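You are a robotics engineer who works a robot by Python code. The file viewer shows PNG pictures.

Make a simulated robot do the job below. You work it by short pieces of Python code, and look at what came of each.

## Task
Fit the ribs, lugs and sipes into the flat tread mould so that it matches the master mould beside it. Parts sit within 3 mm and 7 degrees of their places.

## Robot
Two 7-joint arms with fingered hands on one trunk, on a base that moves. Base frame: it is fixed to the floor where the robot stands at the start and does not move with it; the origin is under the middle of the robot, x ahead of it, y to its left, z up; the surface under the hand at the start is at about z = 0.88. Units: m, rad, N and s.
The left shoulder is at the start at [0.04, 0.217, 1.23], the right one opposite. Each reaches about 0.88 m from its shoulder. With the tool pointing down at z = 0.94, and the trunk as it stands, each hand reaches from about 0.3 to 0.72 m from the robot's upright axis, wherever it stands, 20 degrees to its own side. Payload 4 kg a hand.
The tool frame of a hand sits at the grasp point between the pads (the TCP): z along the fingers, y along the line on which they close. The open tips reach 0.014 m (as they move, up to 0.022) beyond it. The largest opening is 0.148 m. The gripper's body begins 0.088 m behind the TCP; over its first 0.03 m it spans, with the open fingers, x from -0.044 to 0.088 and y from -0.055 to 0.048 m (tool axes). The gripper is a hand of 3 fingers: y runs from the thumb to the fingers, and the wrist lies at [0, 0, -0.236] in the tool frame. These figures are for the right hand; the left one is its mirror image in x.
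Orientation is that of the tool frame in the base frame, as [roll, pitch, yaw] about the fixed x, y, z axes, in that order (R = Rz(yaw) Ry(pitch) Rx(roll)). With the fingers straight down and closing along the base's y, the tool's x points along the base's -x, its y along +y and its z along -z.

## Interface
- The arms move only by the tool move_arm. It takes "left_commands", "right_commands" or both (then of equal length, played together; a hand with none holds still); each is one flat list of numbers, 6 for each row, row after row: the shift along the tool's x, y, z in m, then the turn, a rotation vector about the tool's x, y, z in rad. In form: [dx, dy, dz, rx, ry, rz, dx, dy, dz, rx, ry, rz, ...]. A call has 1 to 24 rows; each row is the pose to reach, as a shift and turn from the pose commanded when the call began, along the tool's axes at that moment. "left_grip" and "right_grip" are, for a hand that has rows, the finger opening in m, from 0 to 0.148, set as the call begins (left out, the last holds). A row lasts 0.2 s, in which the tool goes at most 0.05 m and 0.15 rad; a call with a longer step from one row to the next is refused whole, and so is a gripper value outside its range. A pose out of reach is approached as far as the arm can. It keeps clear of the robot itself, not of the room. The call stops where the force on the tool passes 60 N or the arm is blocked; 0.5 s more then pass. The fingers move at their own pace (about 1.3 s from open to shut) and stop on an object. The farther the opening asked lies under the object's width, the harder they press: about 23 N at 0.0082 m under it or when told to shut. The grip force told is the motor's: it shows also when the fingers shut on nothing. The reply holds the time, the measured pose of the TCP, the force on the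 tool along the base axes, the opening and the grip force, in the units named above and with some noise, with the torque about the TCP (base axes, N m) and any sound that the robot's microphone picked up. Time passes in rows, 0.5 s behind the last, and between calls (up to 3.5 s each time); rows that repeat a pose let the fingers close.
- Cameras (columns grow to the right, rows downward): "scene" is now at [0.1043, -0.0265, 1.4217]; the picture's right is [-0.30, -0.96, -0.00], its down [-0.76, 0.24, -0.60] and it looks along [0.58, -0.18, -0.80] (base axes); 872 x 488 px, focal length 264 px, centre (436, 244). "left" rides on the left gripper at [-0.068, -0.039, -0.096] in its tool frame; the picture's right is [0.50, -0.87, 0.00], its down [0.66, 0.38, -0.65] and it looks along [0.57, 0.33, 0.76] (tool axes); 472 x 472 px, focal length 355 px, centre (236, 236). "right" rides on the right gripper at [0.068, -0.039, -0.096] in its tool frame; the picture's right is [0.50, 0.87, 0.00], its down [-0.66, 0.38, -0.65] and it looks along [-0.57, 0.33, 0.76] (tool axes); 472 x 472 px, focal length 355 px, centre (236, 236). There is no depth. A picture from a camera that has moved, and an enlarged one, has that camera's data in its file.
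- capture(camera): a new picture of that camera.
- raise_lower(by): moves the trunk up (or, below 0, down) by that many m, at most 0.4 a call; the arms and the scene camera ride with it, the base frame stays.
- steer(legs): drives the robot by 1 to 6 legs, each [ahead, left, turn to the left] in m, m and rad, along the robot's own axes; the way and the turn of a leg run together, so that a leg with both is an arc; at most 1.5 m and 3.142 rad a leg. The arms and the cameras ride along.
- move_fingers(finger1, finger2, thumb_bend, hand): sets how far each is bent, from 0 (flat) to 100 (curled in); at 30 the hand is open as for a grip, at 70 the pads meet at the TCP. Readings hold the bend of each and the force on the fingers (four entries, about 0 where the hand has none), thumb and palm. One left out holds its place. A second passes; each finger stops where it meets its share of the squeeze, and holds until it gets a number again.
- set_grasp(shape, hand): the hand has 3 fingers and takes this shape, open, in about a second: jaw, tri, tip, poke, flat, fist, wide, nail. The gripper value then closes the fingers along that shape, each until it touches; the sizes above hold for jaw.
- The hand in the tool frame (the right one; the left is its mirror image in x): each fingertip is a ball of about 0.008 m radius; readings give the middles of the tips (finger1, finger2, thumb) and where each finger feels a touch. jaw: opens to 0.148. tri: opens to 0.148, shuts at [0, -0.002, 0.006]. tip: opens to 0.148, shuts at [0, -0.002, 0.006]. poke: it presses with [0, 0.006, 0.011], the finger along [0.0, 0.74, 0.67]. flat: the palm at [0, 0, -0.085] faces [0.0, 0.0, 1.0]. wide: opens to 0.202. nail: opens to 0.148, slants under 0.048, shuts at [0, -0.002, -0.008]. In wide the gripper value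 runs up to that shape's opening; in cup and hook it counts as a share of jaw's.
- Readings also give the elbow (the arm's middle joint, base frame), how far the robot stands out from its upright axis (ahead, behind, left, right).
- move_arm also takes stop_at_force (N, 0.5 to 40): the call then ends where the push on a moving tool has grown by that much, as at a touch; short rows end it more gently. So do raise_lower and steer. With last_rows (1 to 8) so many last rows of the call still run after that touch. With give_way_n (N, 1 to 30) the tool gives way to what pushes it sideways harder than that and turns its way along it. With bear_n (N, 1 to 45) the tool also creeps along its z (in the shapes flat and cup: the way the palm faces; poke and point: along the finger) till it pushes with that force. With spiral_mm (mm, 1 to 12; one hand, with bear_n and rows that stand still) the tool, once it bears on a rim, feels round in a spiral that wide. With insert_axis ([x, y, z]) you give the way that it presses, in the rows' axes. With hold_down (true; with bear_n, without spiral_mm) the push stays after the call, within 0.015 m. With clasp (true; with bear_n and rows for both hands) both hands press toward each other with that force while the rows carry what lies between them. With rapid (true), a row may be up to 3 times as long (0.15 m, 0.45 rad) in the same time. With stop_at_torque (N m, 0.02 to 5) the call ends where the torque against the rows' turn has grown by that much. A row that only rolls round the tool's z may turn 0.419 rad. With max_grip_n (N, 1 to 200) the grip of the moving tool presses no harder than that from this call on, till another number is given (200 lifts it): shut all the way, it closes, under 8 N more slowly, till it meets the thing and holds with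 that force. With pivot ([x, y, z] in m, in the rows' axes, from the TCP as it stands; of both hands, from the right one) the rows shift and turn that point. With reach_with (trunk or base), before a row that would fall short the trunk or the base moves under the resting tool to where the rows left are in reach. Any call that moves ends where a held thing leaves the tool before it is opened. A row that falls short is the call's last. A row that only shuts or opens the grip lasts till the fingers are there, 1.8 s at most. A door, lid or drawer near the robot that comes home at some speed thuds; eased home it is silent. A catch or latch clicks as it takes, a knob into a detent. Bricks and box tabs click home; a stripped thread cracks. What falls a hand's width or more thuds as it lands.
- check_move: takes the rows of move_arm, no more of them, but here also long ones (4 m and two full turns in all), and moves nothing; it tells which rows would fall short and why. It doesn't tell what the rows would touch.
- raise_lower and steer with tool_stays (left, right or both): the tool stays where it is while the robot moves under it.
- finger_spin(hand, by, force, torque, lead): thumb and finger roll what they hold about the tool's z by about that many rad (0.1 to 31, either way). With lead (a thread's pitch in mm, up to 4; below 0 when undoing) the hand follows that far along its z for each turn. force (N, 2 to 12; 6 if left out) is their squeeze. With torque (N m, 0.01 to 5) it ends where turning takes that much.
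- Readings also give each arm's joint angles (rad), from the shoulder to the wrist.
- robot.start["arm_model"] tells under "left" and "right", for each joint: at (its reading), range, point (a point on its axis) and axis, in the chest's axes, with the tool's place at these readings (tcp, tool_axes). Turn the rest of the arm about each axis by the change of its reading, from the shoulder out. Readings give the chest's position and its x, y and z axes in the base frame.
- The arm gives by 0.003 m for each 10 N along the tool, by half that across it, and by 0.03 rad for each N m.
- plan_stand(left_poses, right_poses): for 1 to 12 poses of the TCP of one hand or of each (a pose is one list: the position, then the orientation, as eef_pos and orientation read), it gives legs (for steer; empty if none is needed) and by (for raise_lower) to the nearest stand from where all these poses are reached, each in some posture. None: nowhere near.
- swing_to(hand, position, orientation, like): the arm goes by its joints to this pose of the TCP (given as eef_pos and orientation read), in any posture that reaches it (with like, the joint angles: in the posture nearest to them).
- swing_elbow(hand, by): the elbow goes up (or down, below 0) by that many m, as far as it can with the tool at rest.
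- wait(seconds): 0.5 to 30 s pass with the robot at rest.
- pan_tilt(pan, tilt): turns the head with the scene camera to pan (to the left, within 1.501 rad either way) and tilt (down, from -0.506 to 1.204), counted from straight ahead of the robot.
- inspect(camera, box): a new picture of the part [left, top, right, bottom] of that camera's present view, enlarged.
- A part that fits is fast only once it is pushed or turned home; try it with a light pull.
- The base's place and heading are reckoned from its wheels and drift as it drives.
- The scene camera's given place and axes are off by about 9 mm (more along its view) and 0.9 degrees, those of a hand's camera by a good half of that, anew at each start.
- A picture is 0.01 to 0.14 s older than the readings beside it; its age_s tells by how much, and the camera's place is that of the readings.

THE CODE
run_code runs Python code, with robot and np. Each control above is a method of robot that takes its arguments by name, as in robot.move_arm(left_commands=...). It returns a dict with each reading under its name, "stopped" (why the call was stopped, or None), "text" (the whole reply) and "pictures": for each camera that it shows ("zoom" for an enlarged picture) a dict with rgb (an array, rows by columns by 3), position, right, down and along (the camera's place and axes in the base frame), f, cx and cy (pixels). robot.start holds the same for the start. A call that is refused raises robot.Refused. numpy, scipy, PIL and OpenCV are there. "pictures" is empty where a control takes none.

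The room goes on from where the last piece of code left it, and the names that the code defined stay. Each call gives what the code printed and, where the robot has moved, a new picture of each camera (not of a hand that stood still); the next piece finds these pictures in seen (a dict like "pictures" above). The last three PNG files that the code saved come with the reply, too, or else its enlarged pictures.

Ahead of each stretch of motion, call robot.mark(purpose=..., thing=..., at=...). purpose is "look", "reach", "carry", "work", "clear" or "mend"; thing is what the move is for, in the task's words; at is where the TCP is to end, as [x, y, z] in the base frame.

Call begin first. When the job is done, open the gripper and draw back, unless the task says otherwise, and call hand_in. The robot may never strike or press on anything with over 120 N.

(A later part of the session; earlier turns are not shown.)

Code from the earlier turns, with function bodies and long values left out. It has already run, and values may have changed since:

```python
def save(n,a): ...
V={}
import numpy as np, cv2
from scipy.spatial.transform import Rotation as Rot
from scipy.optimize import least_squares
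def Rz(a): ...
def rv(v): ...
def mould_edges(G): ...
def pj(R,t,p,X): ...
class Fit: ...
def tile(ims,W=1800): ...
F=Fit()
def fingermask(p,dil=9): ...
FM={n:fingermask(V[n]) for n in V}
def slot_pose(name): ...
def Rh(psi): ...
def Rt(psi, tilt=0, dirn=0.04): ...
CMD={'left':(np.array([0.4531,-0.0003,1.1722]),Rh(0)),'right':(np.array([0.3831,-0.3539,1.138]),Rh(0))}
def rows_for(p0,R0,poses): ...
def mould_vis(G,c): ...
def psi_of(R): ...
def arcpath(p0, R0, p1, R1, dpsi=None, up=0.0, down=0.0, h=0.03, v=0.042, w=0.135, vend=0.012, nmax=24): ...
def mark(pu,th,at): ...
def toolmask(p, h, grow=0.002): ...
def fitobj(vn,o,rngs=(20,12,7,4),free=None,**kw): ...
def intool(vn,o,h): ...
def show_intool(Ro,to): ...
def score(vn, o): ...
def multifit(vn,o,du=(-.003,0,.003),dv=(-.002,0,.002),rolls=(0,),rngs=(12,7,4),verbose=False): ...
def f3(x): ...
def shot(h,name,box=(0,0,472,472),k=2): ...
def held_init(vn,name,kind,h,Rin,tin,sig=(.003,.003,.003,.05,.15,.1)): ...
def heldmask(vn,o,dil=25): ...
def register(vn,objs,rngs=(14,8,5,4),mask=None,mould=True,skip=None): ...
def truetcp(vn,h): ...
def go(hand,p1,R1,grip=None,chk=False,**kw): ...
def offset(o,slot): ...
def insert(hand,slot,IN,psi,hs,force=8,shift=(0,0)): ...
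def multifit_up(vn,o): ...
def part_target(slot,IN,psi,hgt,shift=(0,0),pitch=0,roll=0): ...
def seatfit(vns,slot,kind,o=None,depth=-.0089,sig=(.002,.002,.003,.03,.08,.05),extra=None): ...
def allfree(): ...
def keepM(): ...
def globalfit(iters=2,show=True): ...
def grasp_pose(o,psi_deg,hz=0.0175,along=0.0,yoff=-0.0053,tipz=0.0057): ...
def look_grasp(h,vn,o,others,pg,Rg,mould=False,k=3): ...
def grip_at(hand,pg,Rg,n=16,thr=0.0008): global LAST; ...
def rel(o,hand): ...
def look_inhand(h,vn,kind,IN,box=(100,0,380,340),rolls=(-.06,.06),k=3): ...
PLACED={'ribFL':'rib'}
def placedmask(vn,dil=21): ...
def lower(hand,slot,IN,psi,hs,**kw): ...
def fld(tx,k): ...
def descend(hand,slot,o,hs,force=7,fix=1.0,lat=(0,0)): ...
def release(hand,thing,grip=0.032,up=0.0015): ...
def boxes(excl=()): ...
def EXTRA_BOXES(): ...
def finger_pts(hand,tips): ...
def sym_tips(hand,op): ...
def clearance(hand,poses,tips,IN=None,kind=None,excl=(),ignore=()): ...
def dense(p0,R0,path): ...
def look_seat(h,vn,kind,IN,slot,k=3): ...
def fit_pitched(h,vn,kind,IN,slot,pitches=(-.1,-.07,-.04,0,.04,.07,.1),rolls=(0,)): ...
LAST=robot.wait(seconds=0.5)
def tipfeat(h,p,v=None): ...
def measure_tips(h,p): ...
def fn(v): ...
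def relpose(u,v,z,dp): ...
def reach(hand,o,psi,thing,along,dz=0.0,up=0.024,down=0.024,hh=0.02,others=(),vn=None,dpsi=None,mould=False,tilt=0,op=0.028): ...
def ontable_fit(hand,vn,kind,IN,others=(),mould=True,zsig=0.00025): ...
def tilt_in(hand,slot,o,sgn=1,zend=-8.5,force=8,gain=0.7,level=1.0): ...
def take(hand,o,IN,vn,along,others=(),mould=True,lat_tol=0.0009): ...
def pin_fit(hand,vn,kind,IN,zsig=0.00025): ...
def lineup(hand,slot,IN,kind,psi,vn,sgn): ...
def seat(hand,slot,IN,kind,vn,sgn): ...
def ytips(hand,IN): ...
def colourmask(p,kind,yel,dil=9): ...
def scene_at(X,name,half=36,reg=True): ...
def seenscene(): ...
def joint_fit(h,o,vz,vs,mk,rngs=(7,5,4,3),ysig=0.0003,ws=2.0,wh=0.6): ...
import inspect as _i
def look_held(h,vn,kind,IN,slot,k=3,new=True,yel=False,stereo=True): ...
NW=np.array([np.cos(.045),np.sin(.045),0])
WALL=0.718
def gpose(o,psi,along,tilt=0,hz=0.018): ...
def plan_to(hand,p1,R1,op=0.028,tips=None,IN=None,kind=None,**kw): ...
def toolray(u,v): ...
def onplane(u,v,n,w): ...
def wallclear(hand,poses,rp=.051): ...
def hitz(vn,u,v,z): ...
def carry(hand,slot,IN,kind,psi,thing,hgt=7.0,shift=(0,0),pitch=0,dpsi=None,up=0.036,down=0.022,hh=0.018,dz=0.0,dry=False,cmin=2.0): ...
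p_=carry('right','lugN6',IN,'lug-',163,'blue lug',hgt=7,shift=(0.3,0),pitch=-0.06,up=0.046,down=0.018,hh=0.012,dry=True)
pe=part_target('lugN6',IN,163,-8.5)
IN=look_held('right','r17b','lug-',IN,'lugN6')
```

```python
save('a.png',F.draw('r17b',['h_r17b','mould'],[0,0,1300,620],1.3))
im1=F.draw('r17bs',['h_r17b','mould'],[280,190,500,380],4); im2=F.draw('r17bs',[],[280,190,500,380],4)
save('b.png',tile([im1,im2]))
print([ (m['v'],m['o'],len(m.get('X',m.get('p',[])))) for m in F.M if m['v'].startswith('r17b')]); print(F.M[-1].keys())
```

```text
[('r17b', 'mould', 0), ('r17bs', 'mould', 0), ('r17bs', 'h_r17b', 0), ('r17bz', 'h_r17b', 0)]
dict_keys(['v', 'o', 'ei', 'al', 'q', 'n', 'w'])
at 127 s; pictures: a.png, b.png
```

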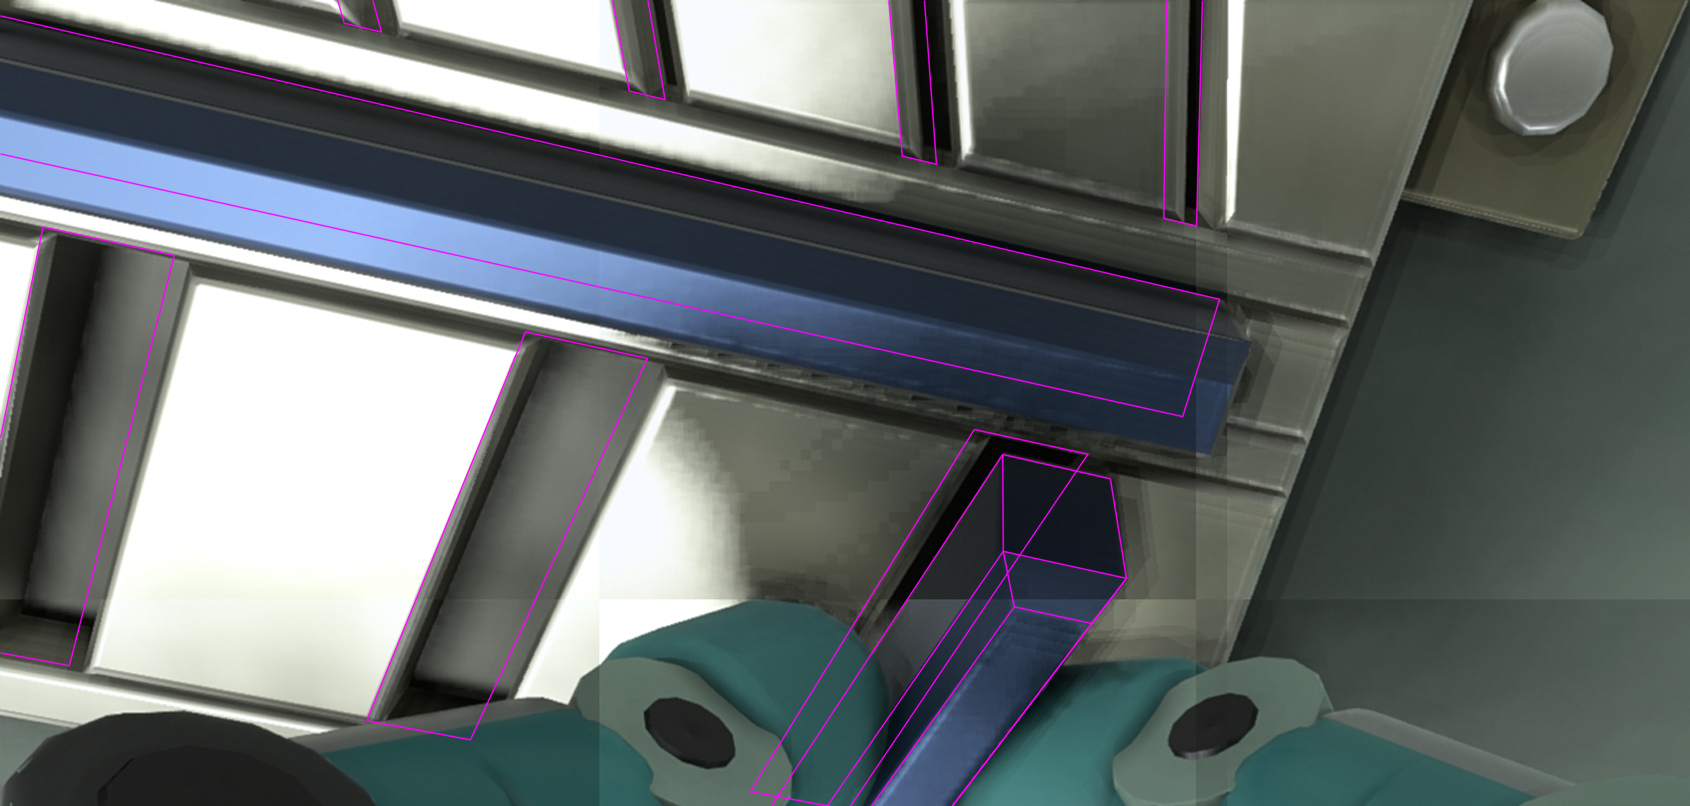

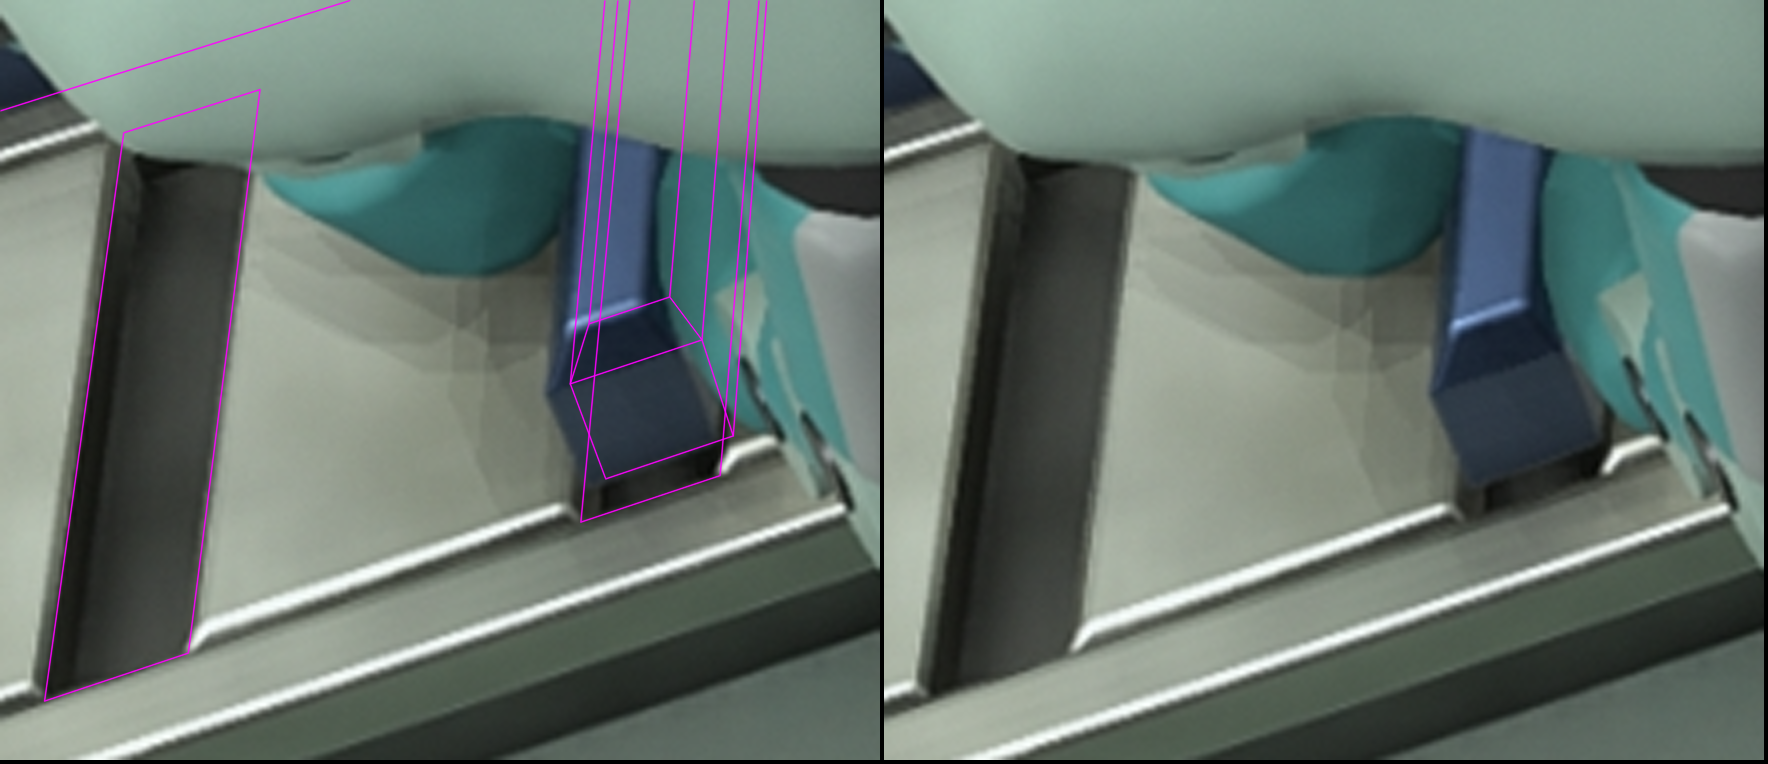

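```python
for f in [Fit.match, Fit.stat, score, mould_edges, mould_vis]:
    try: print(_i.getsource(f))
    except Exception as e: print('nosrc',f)
def register_ms(vn,mask,objs=(),show=False,st=0.0012):
    pid='n.'+V[vn]['pid']; res=[]; R_,t_=F.cam(V[vn]); x0=F.v[pid].copy()
    starts=[x0]+[np.r_[a,b,c,0,0,0] for a in(-st,0,st) for b in(-st,0,st) for c in (0,)]
    for s in starts:
        F.v[pid][:]=s; register(vn,list(objs),rngs=(8,6,4),mask=mask); stt=F.stat(vn,'mould'); res.append((stt,F.v[pid].copy(),[m for m in F.M if m['v']==vn]))
        if show: print(stt,np.round(F.v[pid]*1000,2))
    b=max(res,key=lambda r:r[0][0]); F.v[pid][:]=b[1]; F.M[:]=[m for m in F.M if m['v']!=vn]+b[2]; return b[0],np.round(b[1]*1000,2)
import time; t0=time.time()
print(register_ms('r17b',FM['r17b']|heldmask('r17b','h_r17b',30)|placedmask('r17b'),show=True),time.time()-t0)
save('a.png',F.draw('r17b',['mould'],[0,0,1300,620],1.3))
```

```text
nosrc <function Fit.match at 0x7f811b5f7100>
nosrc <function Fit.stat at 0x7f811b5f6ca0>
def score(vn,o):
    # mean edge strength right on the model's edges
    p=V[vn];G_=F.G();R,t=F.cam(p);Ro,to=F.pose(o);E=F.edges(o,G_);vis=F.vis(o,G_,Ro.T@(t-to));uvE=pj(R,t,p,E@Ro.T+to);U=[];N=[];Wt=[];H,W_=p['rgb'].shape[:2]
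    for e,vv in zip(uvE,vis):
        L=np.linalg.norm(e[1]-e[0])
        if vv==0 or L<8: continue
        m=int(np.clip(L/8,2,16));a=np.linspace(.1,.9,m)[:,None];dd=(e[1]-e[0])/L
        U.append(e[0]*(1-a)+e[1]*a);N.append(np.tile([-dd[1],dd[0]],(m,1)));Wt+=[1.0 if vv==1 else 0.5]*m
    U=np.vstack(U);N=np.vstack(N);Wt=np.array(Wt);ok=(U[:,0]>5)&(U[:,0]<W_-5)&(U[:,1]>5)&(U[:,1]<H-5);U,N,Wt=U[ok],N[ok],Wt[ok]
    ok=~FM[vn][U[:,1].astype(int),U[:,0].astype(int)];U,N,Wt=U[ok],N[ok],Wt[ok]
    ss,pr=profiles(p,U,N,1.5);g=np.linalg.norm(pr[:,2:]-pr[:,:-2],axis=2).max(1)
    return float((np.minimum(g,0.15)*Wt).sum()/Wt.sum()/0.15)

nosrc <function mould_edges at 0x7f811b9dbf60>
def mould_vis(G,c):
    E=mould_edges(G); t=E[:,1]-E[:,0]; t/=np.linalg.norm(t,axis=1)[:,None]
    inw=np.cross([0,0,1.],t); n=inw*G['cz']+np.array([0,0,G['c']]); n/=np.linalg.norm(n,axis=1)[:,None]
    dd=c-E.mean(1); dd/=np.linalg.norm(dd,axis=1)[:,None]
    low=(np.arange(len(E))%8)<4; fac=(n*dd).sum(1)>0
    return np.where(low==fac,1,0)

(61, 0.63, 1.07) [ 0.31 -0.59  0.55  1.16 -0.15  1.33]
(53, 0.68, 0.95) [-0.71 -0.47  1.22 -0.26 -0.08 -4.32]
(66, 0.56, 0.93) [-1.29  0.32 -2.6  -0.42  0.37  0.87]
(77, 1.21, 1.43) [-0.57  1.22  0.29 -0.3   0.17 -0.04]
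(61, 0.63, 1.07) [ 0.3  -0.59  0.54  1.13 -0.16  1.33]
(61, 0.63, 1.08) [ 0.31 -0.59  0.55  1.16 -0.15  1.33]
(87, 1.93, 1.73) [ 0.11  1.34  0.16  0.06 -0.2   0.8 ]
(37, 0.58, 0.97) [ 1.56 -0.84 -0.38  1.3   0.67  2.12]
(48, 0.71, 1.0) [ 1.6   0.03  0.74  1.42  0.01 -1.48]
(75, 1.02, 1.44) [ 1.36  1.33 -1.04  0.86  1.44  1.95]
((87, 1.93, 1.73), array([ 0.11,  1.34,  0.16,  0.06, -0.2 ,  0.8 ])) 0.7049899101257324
at 127 s; pictures: a.png
```

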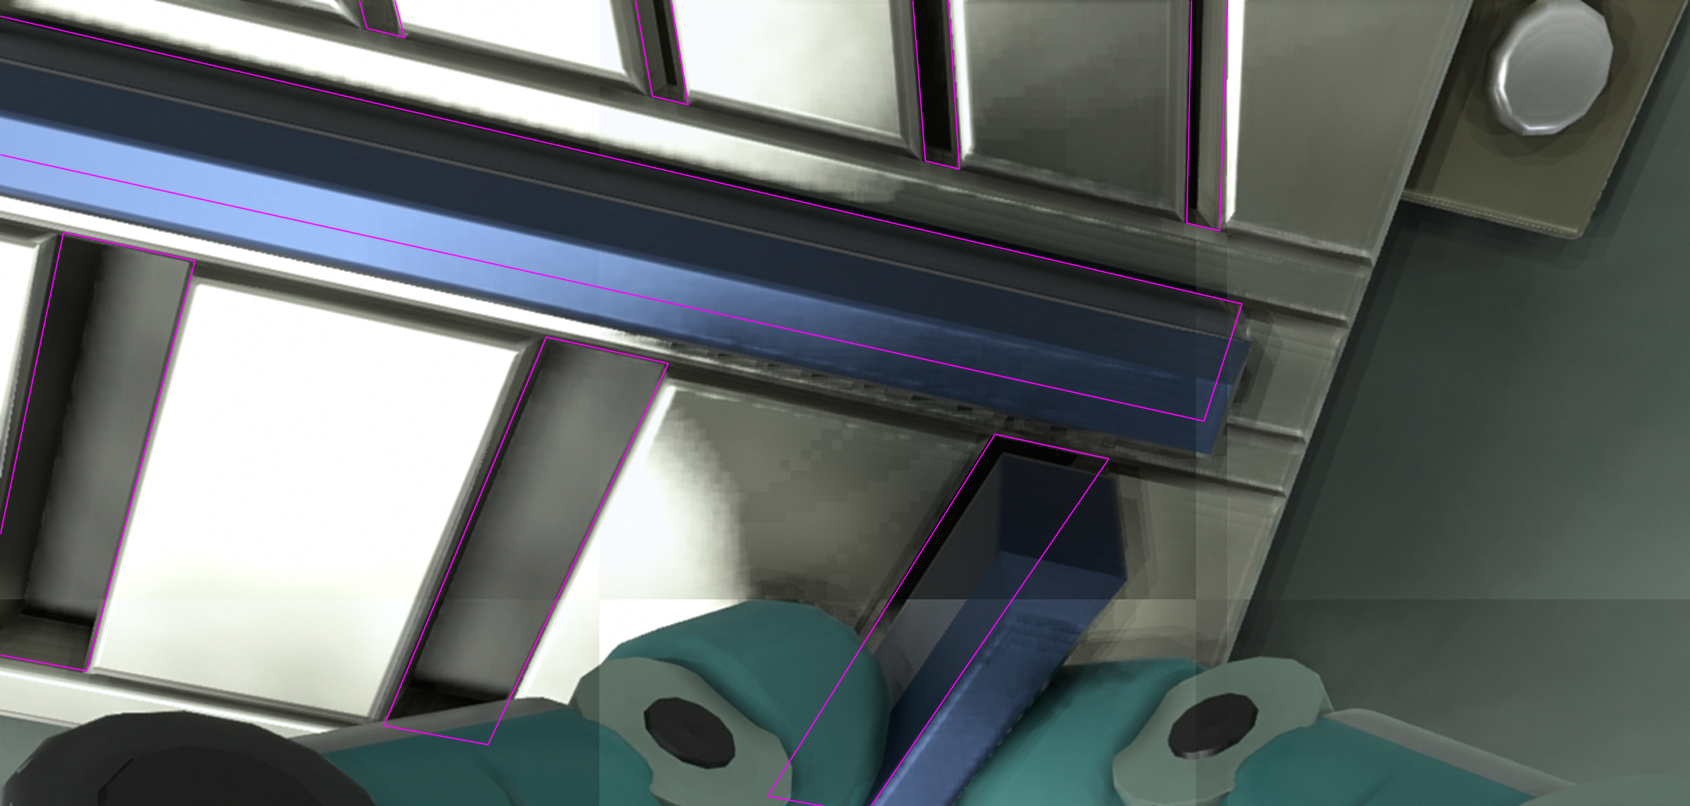

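```python
def look_held(h,vn,kind,IN,slot,k=3,new=True,yel=False,stereo=True):
    o='h_'+vn
    if new: shot(h,vn,k=k)
    held_init(vn,o,kind,h,*IN)
    register(vn,[],rngs=(16,12,8),mask=FM[vn]|heldmask(vn,o,35)|placedmask(vn,35)); held_init(vn,o,kind,h,*IN)
    r1=register_ms(vn,FM[vn]|heldmask(vn,o,30)|placedmask(vn)); vz=vn+'z'
    held_init(vn,o,kind,h,*IN); b=np.array(F.bbox(vn,o,30))/k; cx,cy=int(b[0]+b[2])//2,int(b[1]+b[3])//2
    if new: shot(h,vz,box=(cx-74,cy-74,cx+74,cy+74),k=6); FM[vz]=toolmask(V[vz],h,-0.0008)|fingermask(V[vz],13)
    held_init(vz,o,kind,h,*IN,sig=(.001,.001,.0004,.05,.08,.025)); s0=score(vz,o); e0=offset(o,slot)
    r3=multifit(vz,o,du=(-.001,0,.001),dv=(-.0008,0,.0008),rolls=(-.04,0,.04),rngs=(16,9,5)); e1=offset(o,slot)
    print('   as before in hand',*e0); print('   hand only',*e1)
    vs=None; mk=None
    if stereo:
        vs=vn+'s'
        if new: scene_at(slot_pose(slot)[0],vs)
        mk=FM[vs]|colourmask(V[vs],kind,yel)|placedmask(vs,5)
    joint_fit(h,o,vz,vs,mk)
    if stereo: print('   scene pts',F.stat(vs,o),'scene reg',F.stat(vs,'mould'))
    IN2=intool(vz,o,h); print('reg',*r1,'part',round(s0,2),r3,'y',ytips(h,IN2)); show_intool(*IN2); print('   part in slot frame mm, mrad',*offset(o,slot))
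    tt=truetcp(vn,h); print('   true - cmd mm',np.round((tt[0]-CMD[h][0])*1000,2),'mrad',np.round(Rot.from_matrix(tt[1]@CMD[h][1].T).as_rotvec()*1000,1))
    CMD[h]=tt; ims=[F.draw(vn,[o,'mould'],[200,0,1300,800],0.95)]
    if stereo:
        R_,t_=F.cam(V[vs]); uv=pj(R_,t_,V[vs],F.pose(o)[1][None]+[0,0,.005])[0]; u0=int(np.clip(uv[0]-130,0,872-260)); v0=int(np.clip(uv[1]-125,0,488-250)); ims.append(F.draw(vs,[o,'mould'],[u0,v0,u0+260,v0+250],3))
    save('a.png',tile(ims)); return IN2
IN=look_held('right','r17b','lug-',IN,'lugN6',new=False)
```

```text
as before in hand [0.53 0.03 3.26] [ -0.6 -55.5  -4.1]
   hand only [0.91 0.13 3.67] [  0.7 -63.7  -3.7]
   scene pts (18, 0.35, 0.43) scene reg (76, 0.48, 0.66)
reg (87, 1.93, 1.73) [ 0.11  1.34  0.16  0.06 -0.2   0.81] part 0.79 (0.78, (99, np.float64(0.41))) y (np.float64(-4.34), np.float64(-4.05))
   in tool: bottom centre mm [ 3.47 -3.51 23.28] turn mrad (x,y,z) [-44.9   6.6   7.2]
   part in slot frame mm, mrad [0.74 0.01 3.33] [  3.6 -61.6   1. ]
   true - cmd mm [-0.19  1.93 -0.39] mrad [-1.1 -0.  -0.5]
at 127 s; pictures: a.png
```

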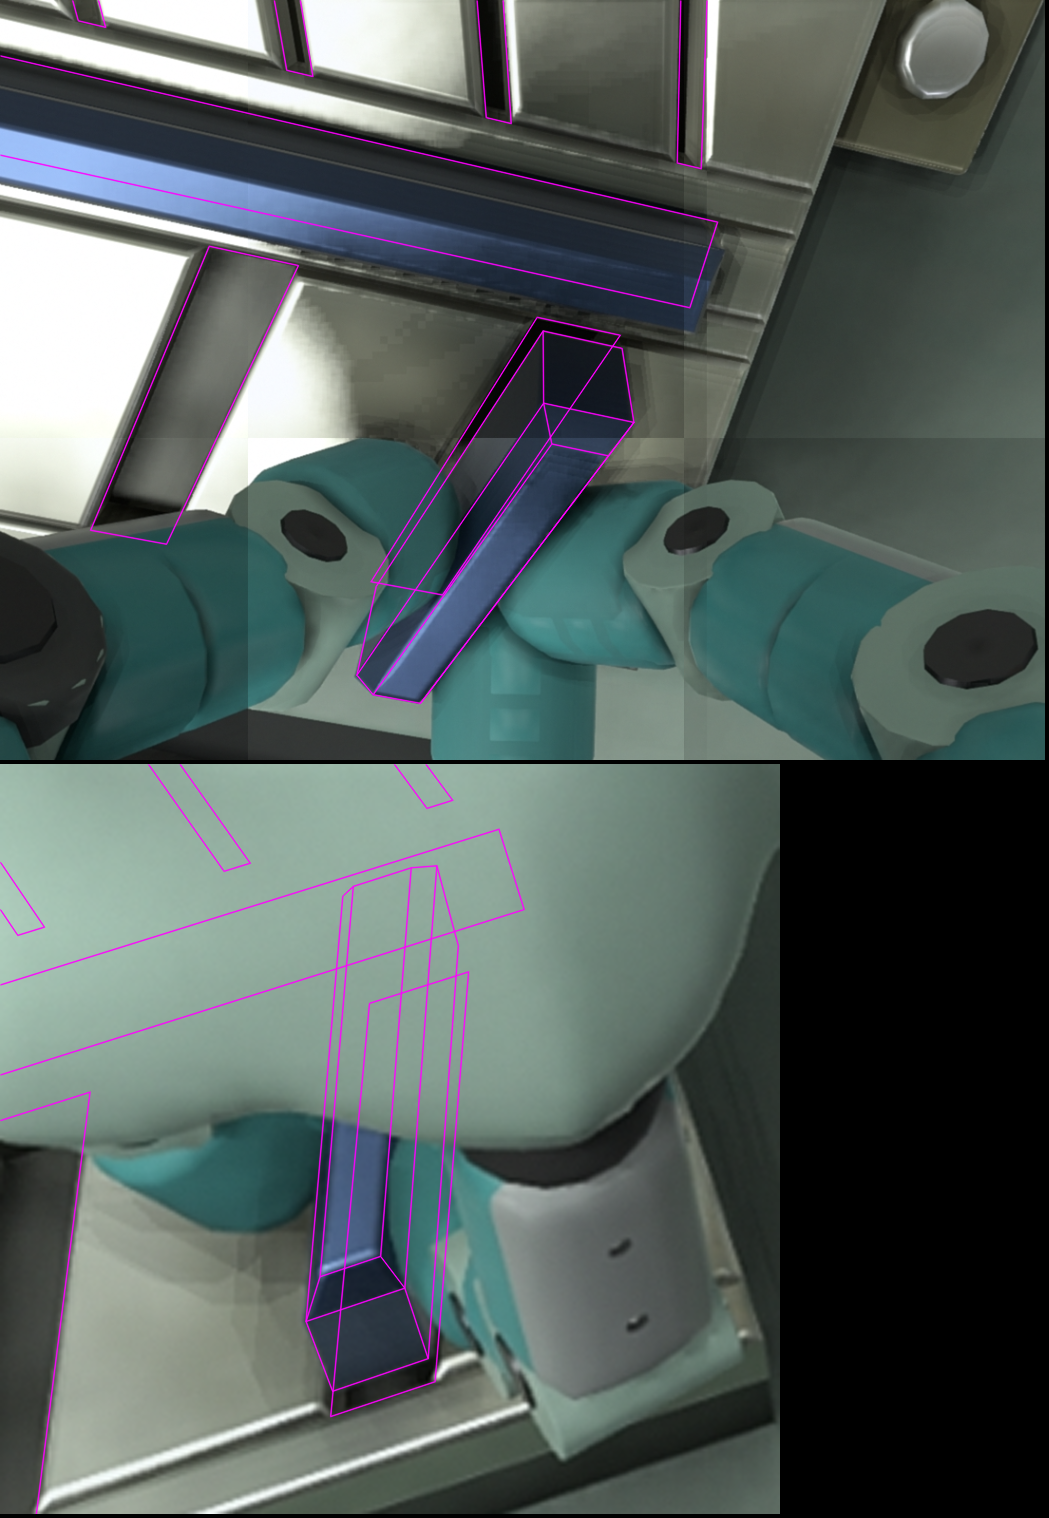

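```python
def look_seat(h,vn,kind,IN,slot,k=3):
    o='h_'+vn; shot(h,vn,k=k); held_init(vn,o,kind,h,*IN)
    register(vn,[],rngs=(16,12,8),mask=FM[vn]|heldmask(vn,o,35)|placedmask(vn,35)); held_init(vn,o,kind,h,*IN); print('   reg',*register_ms(vn,FM[vn]|heldmask(vn,o,30)|placedmask(vn)))
    held_init(vn,o,kind,h,*IN,sig=(.0006,.0006,.0008,.02,.05,.08)); print('   if unmoved in hand',*offset(o,slot)); zmin=slot_pose(slot)[0][2]+.0015
    r=fitobj(vn,o,(14,9,6,4,3),zmin=zmin); print('   fitted',r,*offset(o,slot)); tt=truetcp(vn,h)
    print('   true - cmd mm',np.round((tt[0]-CMD[h][0])*1000,2),'mrad',np.round(Rot.from_matrix(tt[1]@CMD[h][1].T).as_rotvec()*1000,1)); return tt
tt=seat('right','lugN6',IN,'lug-','r17',-1)
```

```text
t 129.4 right p [ 0.4049 -0.2762  0.9178] psi 163.65 z-axis [0.0037 0.0412] F [-0.3, -0.6, -0.6] T [0.01, 0.02, -0.02] w 0.0102 g 16.0 stop None
   >> right joints allow a turn about the tool's z of: [3.491, -3.491]
   err mm [ 0.87 -0.27 -0.45] mrad [-7.1  3.7 -1.4] rows 9
   reg (69, 0.69, 1.17) [ 0.44  1.12 -0.37 -0.14  0.18  0.28]
   if unmoved in hand [-0.15  0.86 -8.53] [-2.6  0.4  0.5]
   fitted (48, np.float64(0.75)) [-0.06  0.84 -8.36] [-10.1  -4.5  -5.1]
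   true - cmd mm [0.25 0.97 0.  ] mrad [-5.8  2.2 -0.4]
at 129 s; pictures: scene, right, a.png
```

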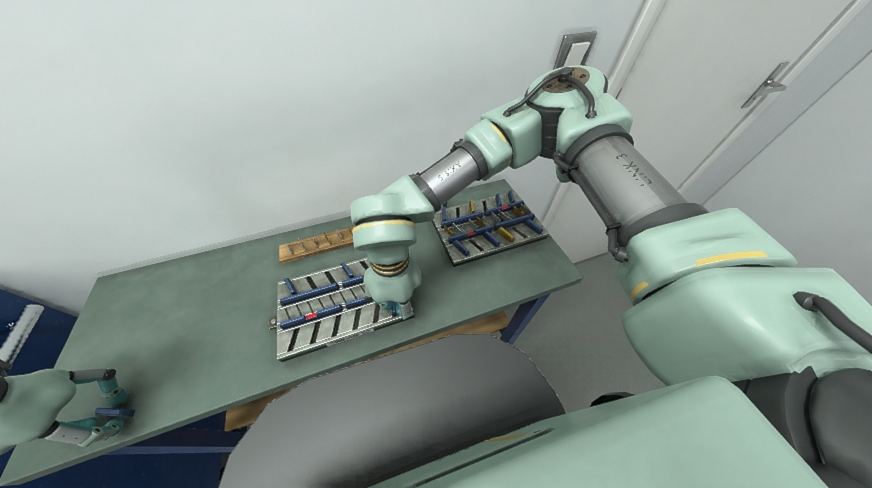

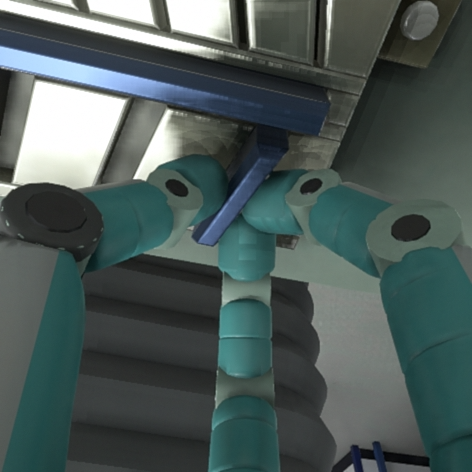

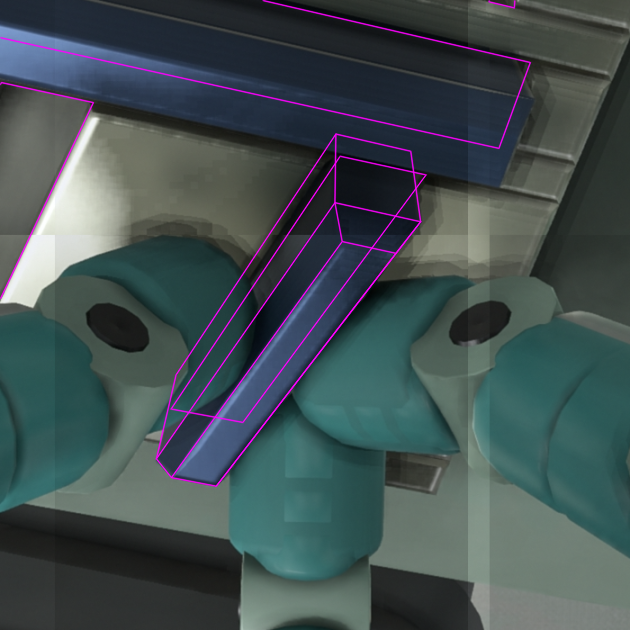

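```python
CMD['right']=tt
release('right','blue lug',grip=0.024,up=0.001)
PLACED['lugN6']='lug-'
shot('right','r17d',k=3); register('r17d',[],rngs=(12,8),mask=FM['r17d']|placedmask('r17d')); print(register_ms('r17d',FM['r17d']|placedmask('r17d')))
print(seatfit(['r17d'],'lugN6','lug-')); CMD['right']=truetcp('r17d','right')
def wallclear(hand,poses,rp=.051,rt=None):
    sx=1 if hand=='right' else -1; best=(1,); rt=rt or rp
    S=[('cam',[.074*sx,-.043,-.105],.026),('body',[0,0,-.09],.05),('body2',[0,0,-.14],.05),('thumb',[0,-rt,-.042],.0125),('f1',[.866*rp*sx,.5*rp,-.042],.0125),('f2',[-.866*rp*sx,.5*rp,-.042],.0125),('wrist',[0,0,-.236],.06)]
    for n,(p,R) in enumerate(poses):
        for nm,x,r in S:
            d_=WALL-(p+R@np.array(x))@NW-r
            if d_<best[0]: best=(d_,nm,n)
    return round(float(best[0])*1000,1),best[1],best[2],len(poses)
def tips_r(hand,r1,r2,r3): sx=1 if hand=='right' else -1; return [[.866*r1*sx,.5*r1,.0057],[-.866*r2*sx,.5*r2,.0057],[0,-r3,.006]]
def gpose2(o,psi,along,tilt,hz=0.018,yoff=-0.0056,dpsi=0):
    pg,Rg=grasp_pose(o,psi,hz=hz,along=along,yoff=yoff); piv=pg+Rg@[0,yoff,0.0057]; Q=Rt(0,np.radians(tilt),0.045)@Rh(0).T@Rz(np.radians(dpsi)); return piv+Q@(pg-piv),Q@Rg
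for rf,rt,yo in((.020,.020,-.0056),(.016,.022,-.0072)):
  for al in(-.002,-.004,-.006):
    for tl in(4,6,8,10):
        pg,Rg=gpose2('lugE',-7,al,tl,hz=.0185,yoff=yo); c=clearance('right',[(pg,Rg)],tips_r('right',rf,rf,rt)); 
        print(rf,al,tl,wallclear('right',[(pg,Rg)],rp=.0426+(rf-.008)*.61)[:2],[(k[1],v) for k,v,n in c[:3]])
save('a.png',F.draw('r17d',['in_lugN6','mould'],[400,200,1100,900],0.9))
```

```text
t 131.0 right p [ 0.4042 -0.2758  0.9172] psi 163.83 z-axis [0.0054 0.0438] F [-1.2, -0.9, -0.4] T [0.0, -0.03, -0.02] w 0.0238 g 0.0 stop None
   >> right joints allow a turn about the tool's z of: [3.491, -3.491]
   tips [[0.0175, 0.0095, 0.0064], [-0.0169, 0.01, 0.0063], [-0.0006, -0.02, 0.0058]]
((64, 0.8, 1.18), array([-0.28,  0.46,  0.09, -0.15, -0.04, -0.42]))
(np.float64(0.33), array([-0.03,  0.33, -9.46]), array([ 4.9, -3.6, -1.5]), array([0.87, 0.35, 0.81]))
0.02 -0.002 4 (-4.5, 'f2') [('lugE', 1.9), ('master', 6.8), ('masterparts', 8.7)]
0.02 -0.002 6 (-2.7, 'f2') [('lugE', 1.9), ('master', 5.7), ('masterparts', 8.2)]
0.02 -0.002 8 (-0.9, 'f2') [('lugE', 1.9), ('master', 4.7), ('masterparts', 7.8)]
0.02 -0.002 10 (1.0, 'f2') [('lugE', 1.9), ('master', 3.7), ('masterparts', 7.4)]
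0.02 -0.004 4 (-2.6, 'f2') [('lugE', 1.9), ('master', 5.5), ('masterparts', 6.7)]
0.02 -0.004 6 (-0.7, 'f2') [('lugE', 1.9), ('master', 4.4), ('masterparts', 6.2)]
0.02 -0.004 8 (1.1, 'f2') [('lugE', 1.9), ('master', 3.3), ('masterparts', 5.8)]
0.02 -0.004 10 (3.0, 'f2') [('lugE', 1.9), ('master', 2.3), ('masterparts', 5.4)]
0.02 -0.006 4 (-0.6, 'f2') [('lugE', 1.9), ('master', 4.1), ('masterparts', 4.8)]
0.02 -0.006 6 (1.2, 'f2') [('lugE', 1.9), ('master', 3.1), ('masterparts', 4.3)]
0.02 -0.006 8 (3.1, 'f2') [('lugE', 1.9), ('master', 2.2), ('masterparts', 3.8)]
0.02 -0.006 10 (5.0, 'f2') [('master', 1.1), ('lugE', 1.9), ('masterparts', 3.4)]
0.016 -0.002 4 (-2.5, 'f2') [('lugE', 2.3), ('master', 8.8), ('masterparts', 11.7)]
0.016 -0.002 6 (-0.7, 'f2') [('lugE', 2.3), ('master', 7.9), ('masterparts', 11.2)]
0.016 -0.002 8 (1.1, 'f2') [('lugE', 2.3), ('master', 7.0), ('masterparts', 10.8)]
0.016 -0.002 10 (3.0, 'f2') [('lugE', 2.3), ('master', 6.1), ('masterparts', 10.4)]
0.016 -0.004 4 (-0.5, 'f2') [('lugE', 2.3), ('master', 7.3), ('masterparts', 9.7)]
0.016 -0.004 6 (1.3, 'f2') [('lugE', 2.3), ('master', 6.4), ('masterparts', 9.3)]
0.016 -0.004 8 (3.1, 'f2') [('lugE', 2.3), ('master', 5.4), ('masterparts', 8.8)]
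0.016 -0.004 10 (5.0, 'f2') [('lugE', 2.3), ('master', 4.5), ('masterparts', 8.4)]
0.016 -0.006 4 (1.4, 'f2') [('lugE', 2.3), ('master', 5.9), ('masterparts', 7.8)]
0.016 -0.006 6 (3.2, 'f2') [('lugE', 2.3), ('master', 4.9), ('masterparts', 7.3)]
0.016 -0.006 8 (5.1, 'f2') [('lugE', 2.3), ('master', 4.0), ('masterparts', 6.8)]
0.016 -0.006 10 (7.0, 'f2') [('lugE', 2.3), ('master', 3.0), ('masterparts', 6.4)]
at 131 s; pictures: scene, right, a.png
```

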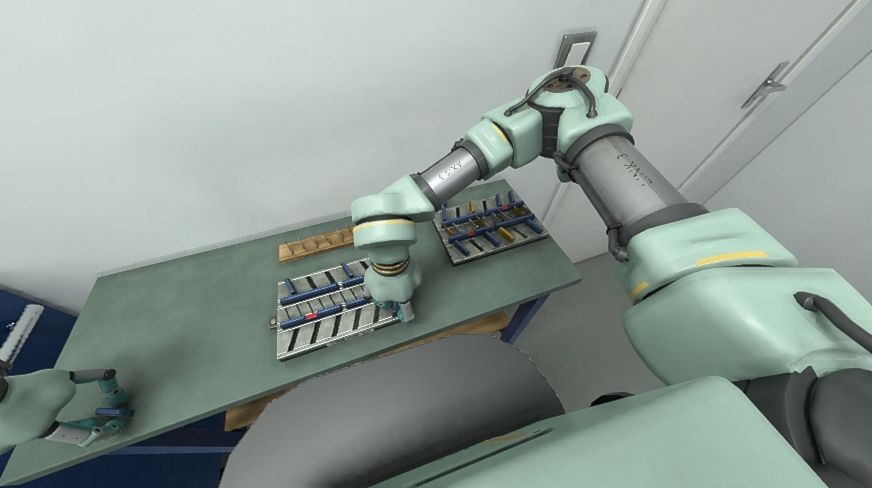

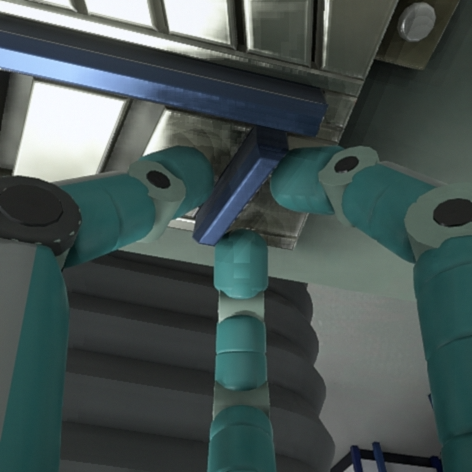

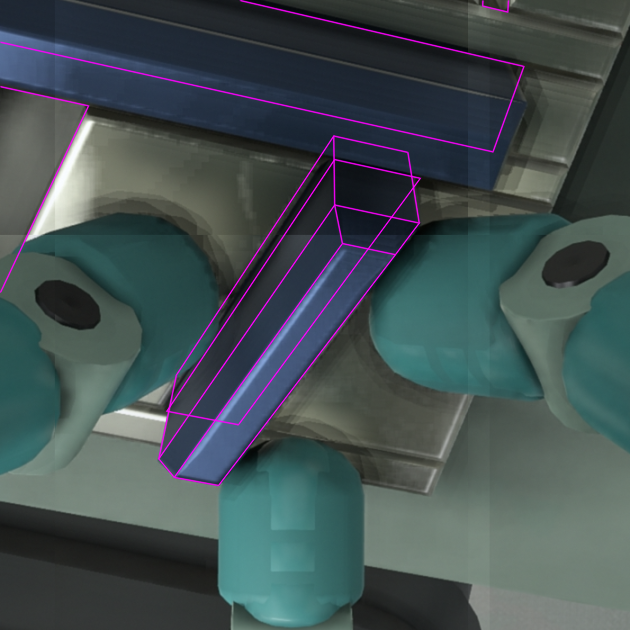

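```python
pg,Rg=gpose2('lugE',-7,-0.006,7,hz=.0185,yoff=-.0056)
Ro,to=F.pose('lugE'); INp=(Rg.T@Ro,Rg.T@(to-pg)+[0,0.001,0]); show_intool(*INp)
closed=[[.0055,.006,.004],[-.0055,.006,.004],[0,-.015,.006]]
for ps in(163,-17):
    for z in(-8.5,-6,-4):
        pe=part_target('lugN2',INp,ps,z); print(ps,z,[(k[1],v) for k,v,n in clearance('right',[pe],closed)[:2]],[(k[1],v) for k,v,n in clearance('right',[pe],sym_tips('right',.024))[:2]])
p0,R0=CMD['right']
for ps in(163,-17):
    pe=part_target('lugN2',INp,ps,5); a=psi_of(R0)
    path=arcpath(p0,R0,pg+[0,0,.03],Rg,dpsi=np.radians(-170),up=.02,h=.02,nmax=12,v=0.2,w=0.5)
    path2=arcpath(pg+[0,0,.03],Rg,*pe,dpsi=np.radians(ps+7),h=.02,nmax=12,v=0.2,w=0.5)
    print(len(path),len(path2),ps,robot.check_move(right_commands=rows_for(p0,R0,path+path2))['text'][:400])
```

```text
in tool: bottom centre mm [-3.73 -4.99 24.78] turn mrad (x,y,z) [ 20.7 120.4   0. ]
163 -8.5 [('ribNL', 1.2), ('plate', 1.5)] [('ribNL', -5.8), ('plate', 0.2)]
163 -6 [('ribNL', 3.1), ('plate', 4.0)] [('ribNL', -4.2), ('plate', 2.7)]
163 -4 [('ribNL', 4.7), ('plate', 6.0)] [('ribNL', -2.8), ('plate', 4.7)]
-17 -8.5 [('plate', 1.5), ('ribNL', 6.5)] [('ribNL', -1.2), ('plate', 0.2)]
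-17 -6 [('plate', 4.0), ('ribNL', 8.4)] [('ribNL', 0.5), ('plate', 2.7)]
-17 -4 [('plate', 6.0), ('ribNL', 9.8)] [('ribNL', 1.9), ('plate', 4.7)]
Traceback (most recent call last):
  File "code111", line 12, in <module>
    print(len(path),len(path2),ps,robot.check_move(right_commands=rows_for(p0,R0,path+path2))['text'][:400])
                                  ~~~~~~~~~~~~~~~~^^^^^^^^^^^^^^^^^^^^^^^^^^^^^^^^^^^^^^^^^^^
Refused: commands must be a list of 6 to 144 entries
at 131 s; pictures: none, as the robot has not moved
```

```python
def lin(p0,R0,p1,R1,dpsi,n):
    Q=Rz(np.radians(dpsi))@R0; res=Rot.from_matrix(R1@Q.T).as_rotvec()
    return [(p0+(p1-p0)*f,rv(res*f)@Rz(np.radians(dpsi)*f)@R0) for f in np.linspace(0,1,n+1)[1:]]
pe=part_target('lugN2',INp,-17,-8)
pa=lin(p0,R0,pg+[0,0,.03],Rg,-170,8)+[(pg,Rg)]+lin(pg+[0,0,.03],Rg,*pe,-10,6)
print(robot.check_move(right_commands=rows_for(p0,R0,pa))['text'][:900])
print(LAST['right_joint angles'],[j['range'] for j in robot.start['arm_model']['right']['joints']] if 'joints' in robot.start['arm_model']['right'] else robot.start['arm_model']['right'])
```

```text
every row is in reach
right fingertips at the last pose, as now bent (base frame): [[0.384, -0.093, 0.912], [0.416, -0.103, 0.916], [0.391, -0.127, 0.913]]
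[1.621, 0.298, -1.901, 2.149, -2.154, 1.471, 0.155] {'at': [-0.36093, 2.22529, 0.42953, 2.0471, -1.4769, 1.53694, 1.78058], 'range': [[-1.15192, 2.96706], [-0.40143, 2.56563], [-2.56563, 2.56563], [0.03491, 2.51327], [-2.86234, 2.86234], [-2.86234, 2.86234], [-3.00197, 3.00197]], 'point': [[0.0351, -0.1445, 0.0012], [0.0351, -0.2147, 0.0013], [0.0584, -0.3015, 0.0639], [0.1419, -0.4965, 0.2098], [0.2286, -0.4619, 0.201], [0.3726, -0.3507, 0.15], [0.373, -0.3507, 0.095]], 'axis': [[0.0, -1.0, 0.0015], [-0.9369, 0.0005, 0.3495], [0.2127, -0.7925, 0.5716], [-0.1381, 0.5547, 0.8205], [0.7621, 0.5886, -0.2697], [-0.1754, 0.8464, -0.5028], [0.0086, -0.0013, -1.0]], 'slides': [False, False, False, False, False, False, False], 'tcp': [0.3746, -0.351, -0.0857], 'tool_axes': [[-1.0, 0.0008, -0.0086], [0.0008, 1.0, -0.0013], [0.0086, -0.0013, -1.0]]}
at 131 s; pictures: scene
```

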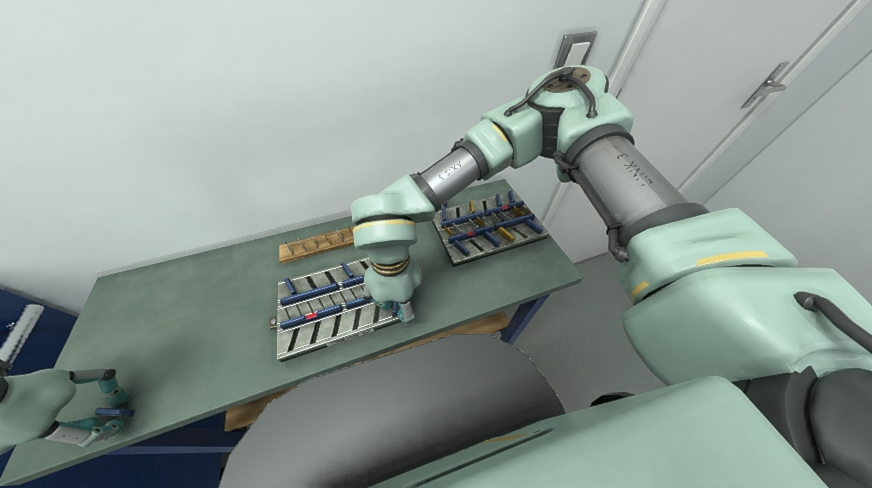

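```python
AM=robot.start['arm_model']
def fk(hand,q,L=None):
    L=L or LAST; m=AM[hand]; Rr=np.eye(3); tr=np.zeros(3); pts=[]
    for i in range(7):
        P=np.array(m['point'][i]); pts.append(Rr@P+tr); Q=rv(np.array(m['axis'][i])*(q[i]-m['at'][i])); tr=tr+Rr@(P-Q@P); Rr=Rr@Q
    C=np.array(L['chest axes']).T; c=np.array(L['chest position'])
    return c+C@(Rr@np.array(m['tcp'])+tr),C@Rr@np.array(m['tool_axes']).T,[c+C@p for p in pts]
def ik_path(hand,poses,q0=None,lim=False):
    q=np.array(q0 if q0 is not None else LAST[hand+'_joint angles']); out=[]; rg=np.array(AM[hand]['range'])
    for p,R in poses:
        qq=q.copy()
        def f(x):
            a,b,_=fk(hand,x); return np.r_[(a-p)*100,Rot.from_matrix(b@R.T).as_rotvec()*30,(x-qq)*0.1*np.array([1,1,1,1,1,1,.1])]
        s=least_squares(f,np.clip(q,rg[:,0]+1e-3,rg[:,1]-1e-3) if lim else q,bounds=(rg[:,0],rg[:,1]) if lim else (-np.inf,np.inf)); q=s.x; out.append((q.copy(),fk(hand,q)[2][3],np.abs(s.fun[:6]).max()))
    return out
print(fk('right',LAST['right_joint angles'])[0],LAST['right_eef_pos'],LAST['right_elbow'],fk('right',LAST['right_joint angles'])[2][3])
for lim in(False,True):
    for q,e,r in ik_path('right',pa,lim=lim)[6:]: print(np.round(q,2),np.round(e,3),round(r,3))
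```

```text
[ 0.4004 -0.274   0.9204] [0.4042, -0.2758, 0.9172] [0.4465, -0.5526, 1.241] [ 0.4453 -0.5462  1.2401]
[ 1.6   0.52 -1.84  1.39 -2.02  1.47  1.77] [ 0.419 -0.623  1.234] 0.0
[ 1.58  0.49 -1.81  1.18 -1.97  1.49  1.96] [ 0.424 -0.612  1.228] 0.0
[ 1.53  0.48 -1.81  1.15 -1.99  1.44  1.97] [ 0.425 -0.608  1.21 ] 0.0
[ 1.61  0.47 -1.84  1.44 -2.03  1.48  2.28] [ 0.426 -0.607  1.236] 0.0
[ 1.62  0.4  -1.87  1.62 -2.08  1.48  2.56] [ 0.435 -0.583  1.241] 0.0
[ 1.63  0.29 -1.88  1.74 -2.12  1.49  2.82] [ 0.446 -0.543  1.245] 0.0
[ 1.64  0.14 -1.89  1.8  -2.14  1.51  3.05] [ 0.453 -0.489  1.247] 0.0
[ 1.63 -0.03 -1.88  1.8  -2.15  1.53  3.24] [ 0.452 -0.425  1.246] 0.0
[ 1.63 -0.22 -1.87  1.74 -2.14  1.56  3.39] [ 0.438 -0.358  1.242] 0.0
[ 1.6   0.52 -1.84  1.39 -2.02  1.47  1.77] [ 0.419 -0.623  1.234] 0.0
[ 1.58  0.49 -1.81  1.18 -1.97  1.49  1.96] [ 0.424 -0.612  1.228] 0.0
[ 1.53  0.48 -1.81  1.15 -1.99  1.44  1.97] [ 0.425 -0.608  1.21 ] 0.0
[ 1.61  0.47 -1.84  1.44 -2.03  1.48  2.28] [ 0.426 -0.607  1.236] 0.0
[ 1.62  0.4  -1.87  1.62 -2.08  1.48  2.56] [ 0.435 -0.583  1.241] 0.0
[ 1.63  0.29 -1.88  1.74 -2.12  1.49  2.82] [ 0.446 -0.543  1.245] 0.0
[ 1.58  0.16 -1.82  1.8  -2.22  1.61  3.  ] [ 0.453 -0.494  1.228] 0.0
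[ 1.4   0.01 -1.63  1.8  -2.49  1.93  3.  ] [ 0.448 -0.44   1.168] 0.0
[ 1.29 -0.17 -1.56  1.74 -2.69  2.14  3.  ] [ 0.429 -0.375  1.133] 0.0
at 131 s; pictures: none, as the robot has not moved
```

```python
pg,Rg=gpose2('lugE',-7,-0.006,7,hz=.0185,yoff=-.0056)
ph=pg-0.005*NW+[0,0,.027]; kw=dict(up=0.024,down=0.008,h=0.022,dpsi=np.radians(-171),w=0.147)
try:
    path=plan_to('right',ph,Rg,op=0.024,**kw)
    print([round(np.degrees(psi_of(R))) for p,R in path]); print([np.round(p[:2],3).tolist() for p,R in path])
    rr=np.array(rows_for(*CMD['right'],path)).reshape(-1,6); print(rr[[0,1,-2,-1]])
except Exception as e: print(repr(e))
```

```text
rows 24 clear [(('fingers', 'lugN6'), 1.2, 0), (('fingers', 'ribNR'), 6.5, 0), (('fingers', 'masterparts'), 12.3, 95), (('fingers', 'lugE'), 13.9, 95)] wall (6.1, 'f2', 95, 96)
   z [np.float64(0.935), np.float64(0.945), np.float64(0.948), np.float64(0.951), np.float64(0.953), np.float64(0.954), np.float64(0.956), np.float64(0.957), np.float64(0.958), np.float64(0.958), np.float64(0.958), np.float64(0.959), np.float64(0.959), np.float64(0.958), np.float64(0.958), np.float64(0.957), np.float64(0.956), np.float64(0.955), np.float64(0.953), np.float64(0.952), np.float64(0.949), np.float64(0.946), np.float64(0.943), np.float64(0.934)]
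   every row is in reach
[164, 159, 151, 143, 135, 127, 119, 112, 104, 96, 88, 80, 72, 65, 57, 49, 41, 33, 25, 18, 10, 2, -6, -7]
[[0.405, -0.276], [0.406, -0.277], [0.413, -0.281], [0.422, -0.287], [0.434, -0.295], [0.447, -0.304], [0.46, -0.314], [0.475, -0.324], [0.49, -0.334], [0.506, -0.345], [0.522, -0.356], [0.538, -0.367], [0.554, -0.378], [0.569, -0.389], [0.585, -0.4], [0.601, -0.41], [0.616, -0.421], [0.63, -0.43], [0.643, -0.44], [0.656, -0.448], [0.666, -0.455], [0.674, -0.461], [0.678, -0.464], [0.679, -0.464]]
[[-0.0001 -0.0007 -0.0163 -0.      0.      0.    ]
 [ 0.0016 -0.0006 -0.0268  0.0032  0.007   0.0902]
 [ 0.3152  0.1031 -0.0308  0.1793  0.0242  2.951 ]
 [ 0.3154  0.1035 -0.022   0.1806  0.0217  2.9749]]
at 131 s; pictures: scene
```

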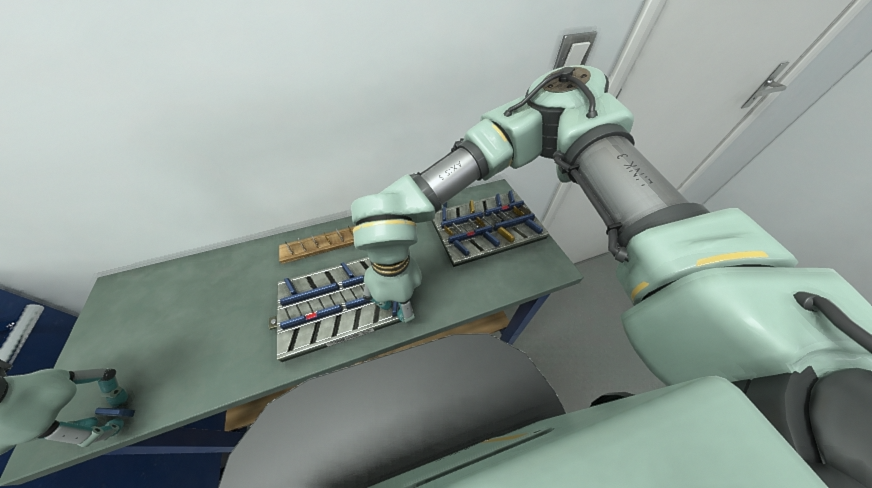

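```python
mark('reach','blue lug',pg); go('right',ph,Rg,**kw)
shot('right','r18',k=3)
print(register('r18',['lugE','yelB'],rngs=(22,14,8,5,4),mould=False)); tt=truetcp('r18','right'); print(np.round((tt[0]-ph)*1000,1))
save('a.png',F.draw('r18',['lugE','master','yelB','yelA'],sc=0.9))
```

```text
t 136.2 right p [ 0.6776 -0.4646  0.9328] psi -7.12 z-axis [0.1222 0.0042] F [-0.3, 0.1, 0.1] T [-0.01, -0.02, 0.0] w 0.0239 g 0.0 stop None
   >> right joints allow a turn about the tool's z of: [1.396, -5.061]
   err mm [-0.95 -0.62 -0.92] mrad [-1.2 -0.4 -0.6] rows 24
(np.float64(0.35), array([ 0.7 , -0.35, -0.16,  0.34, -0.22,  0.95]), array([0.43, 0.24, 0.74, 2.86, 2.91, 2.52]))
[-0.2 -0.6 -0.4]
at 136 s; pictures: scene, right, a.png
```

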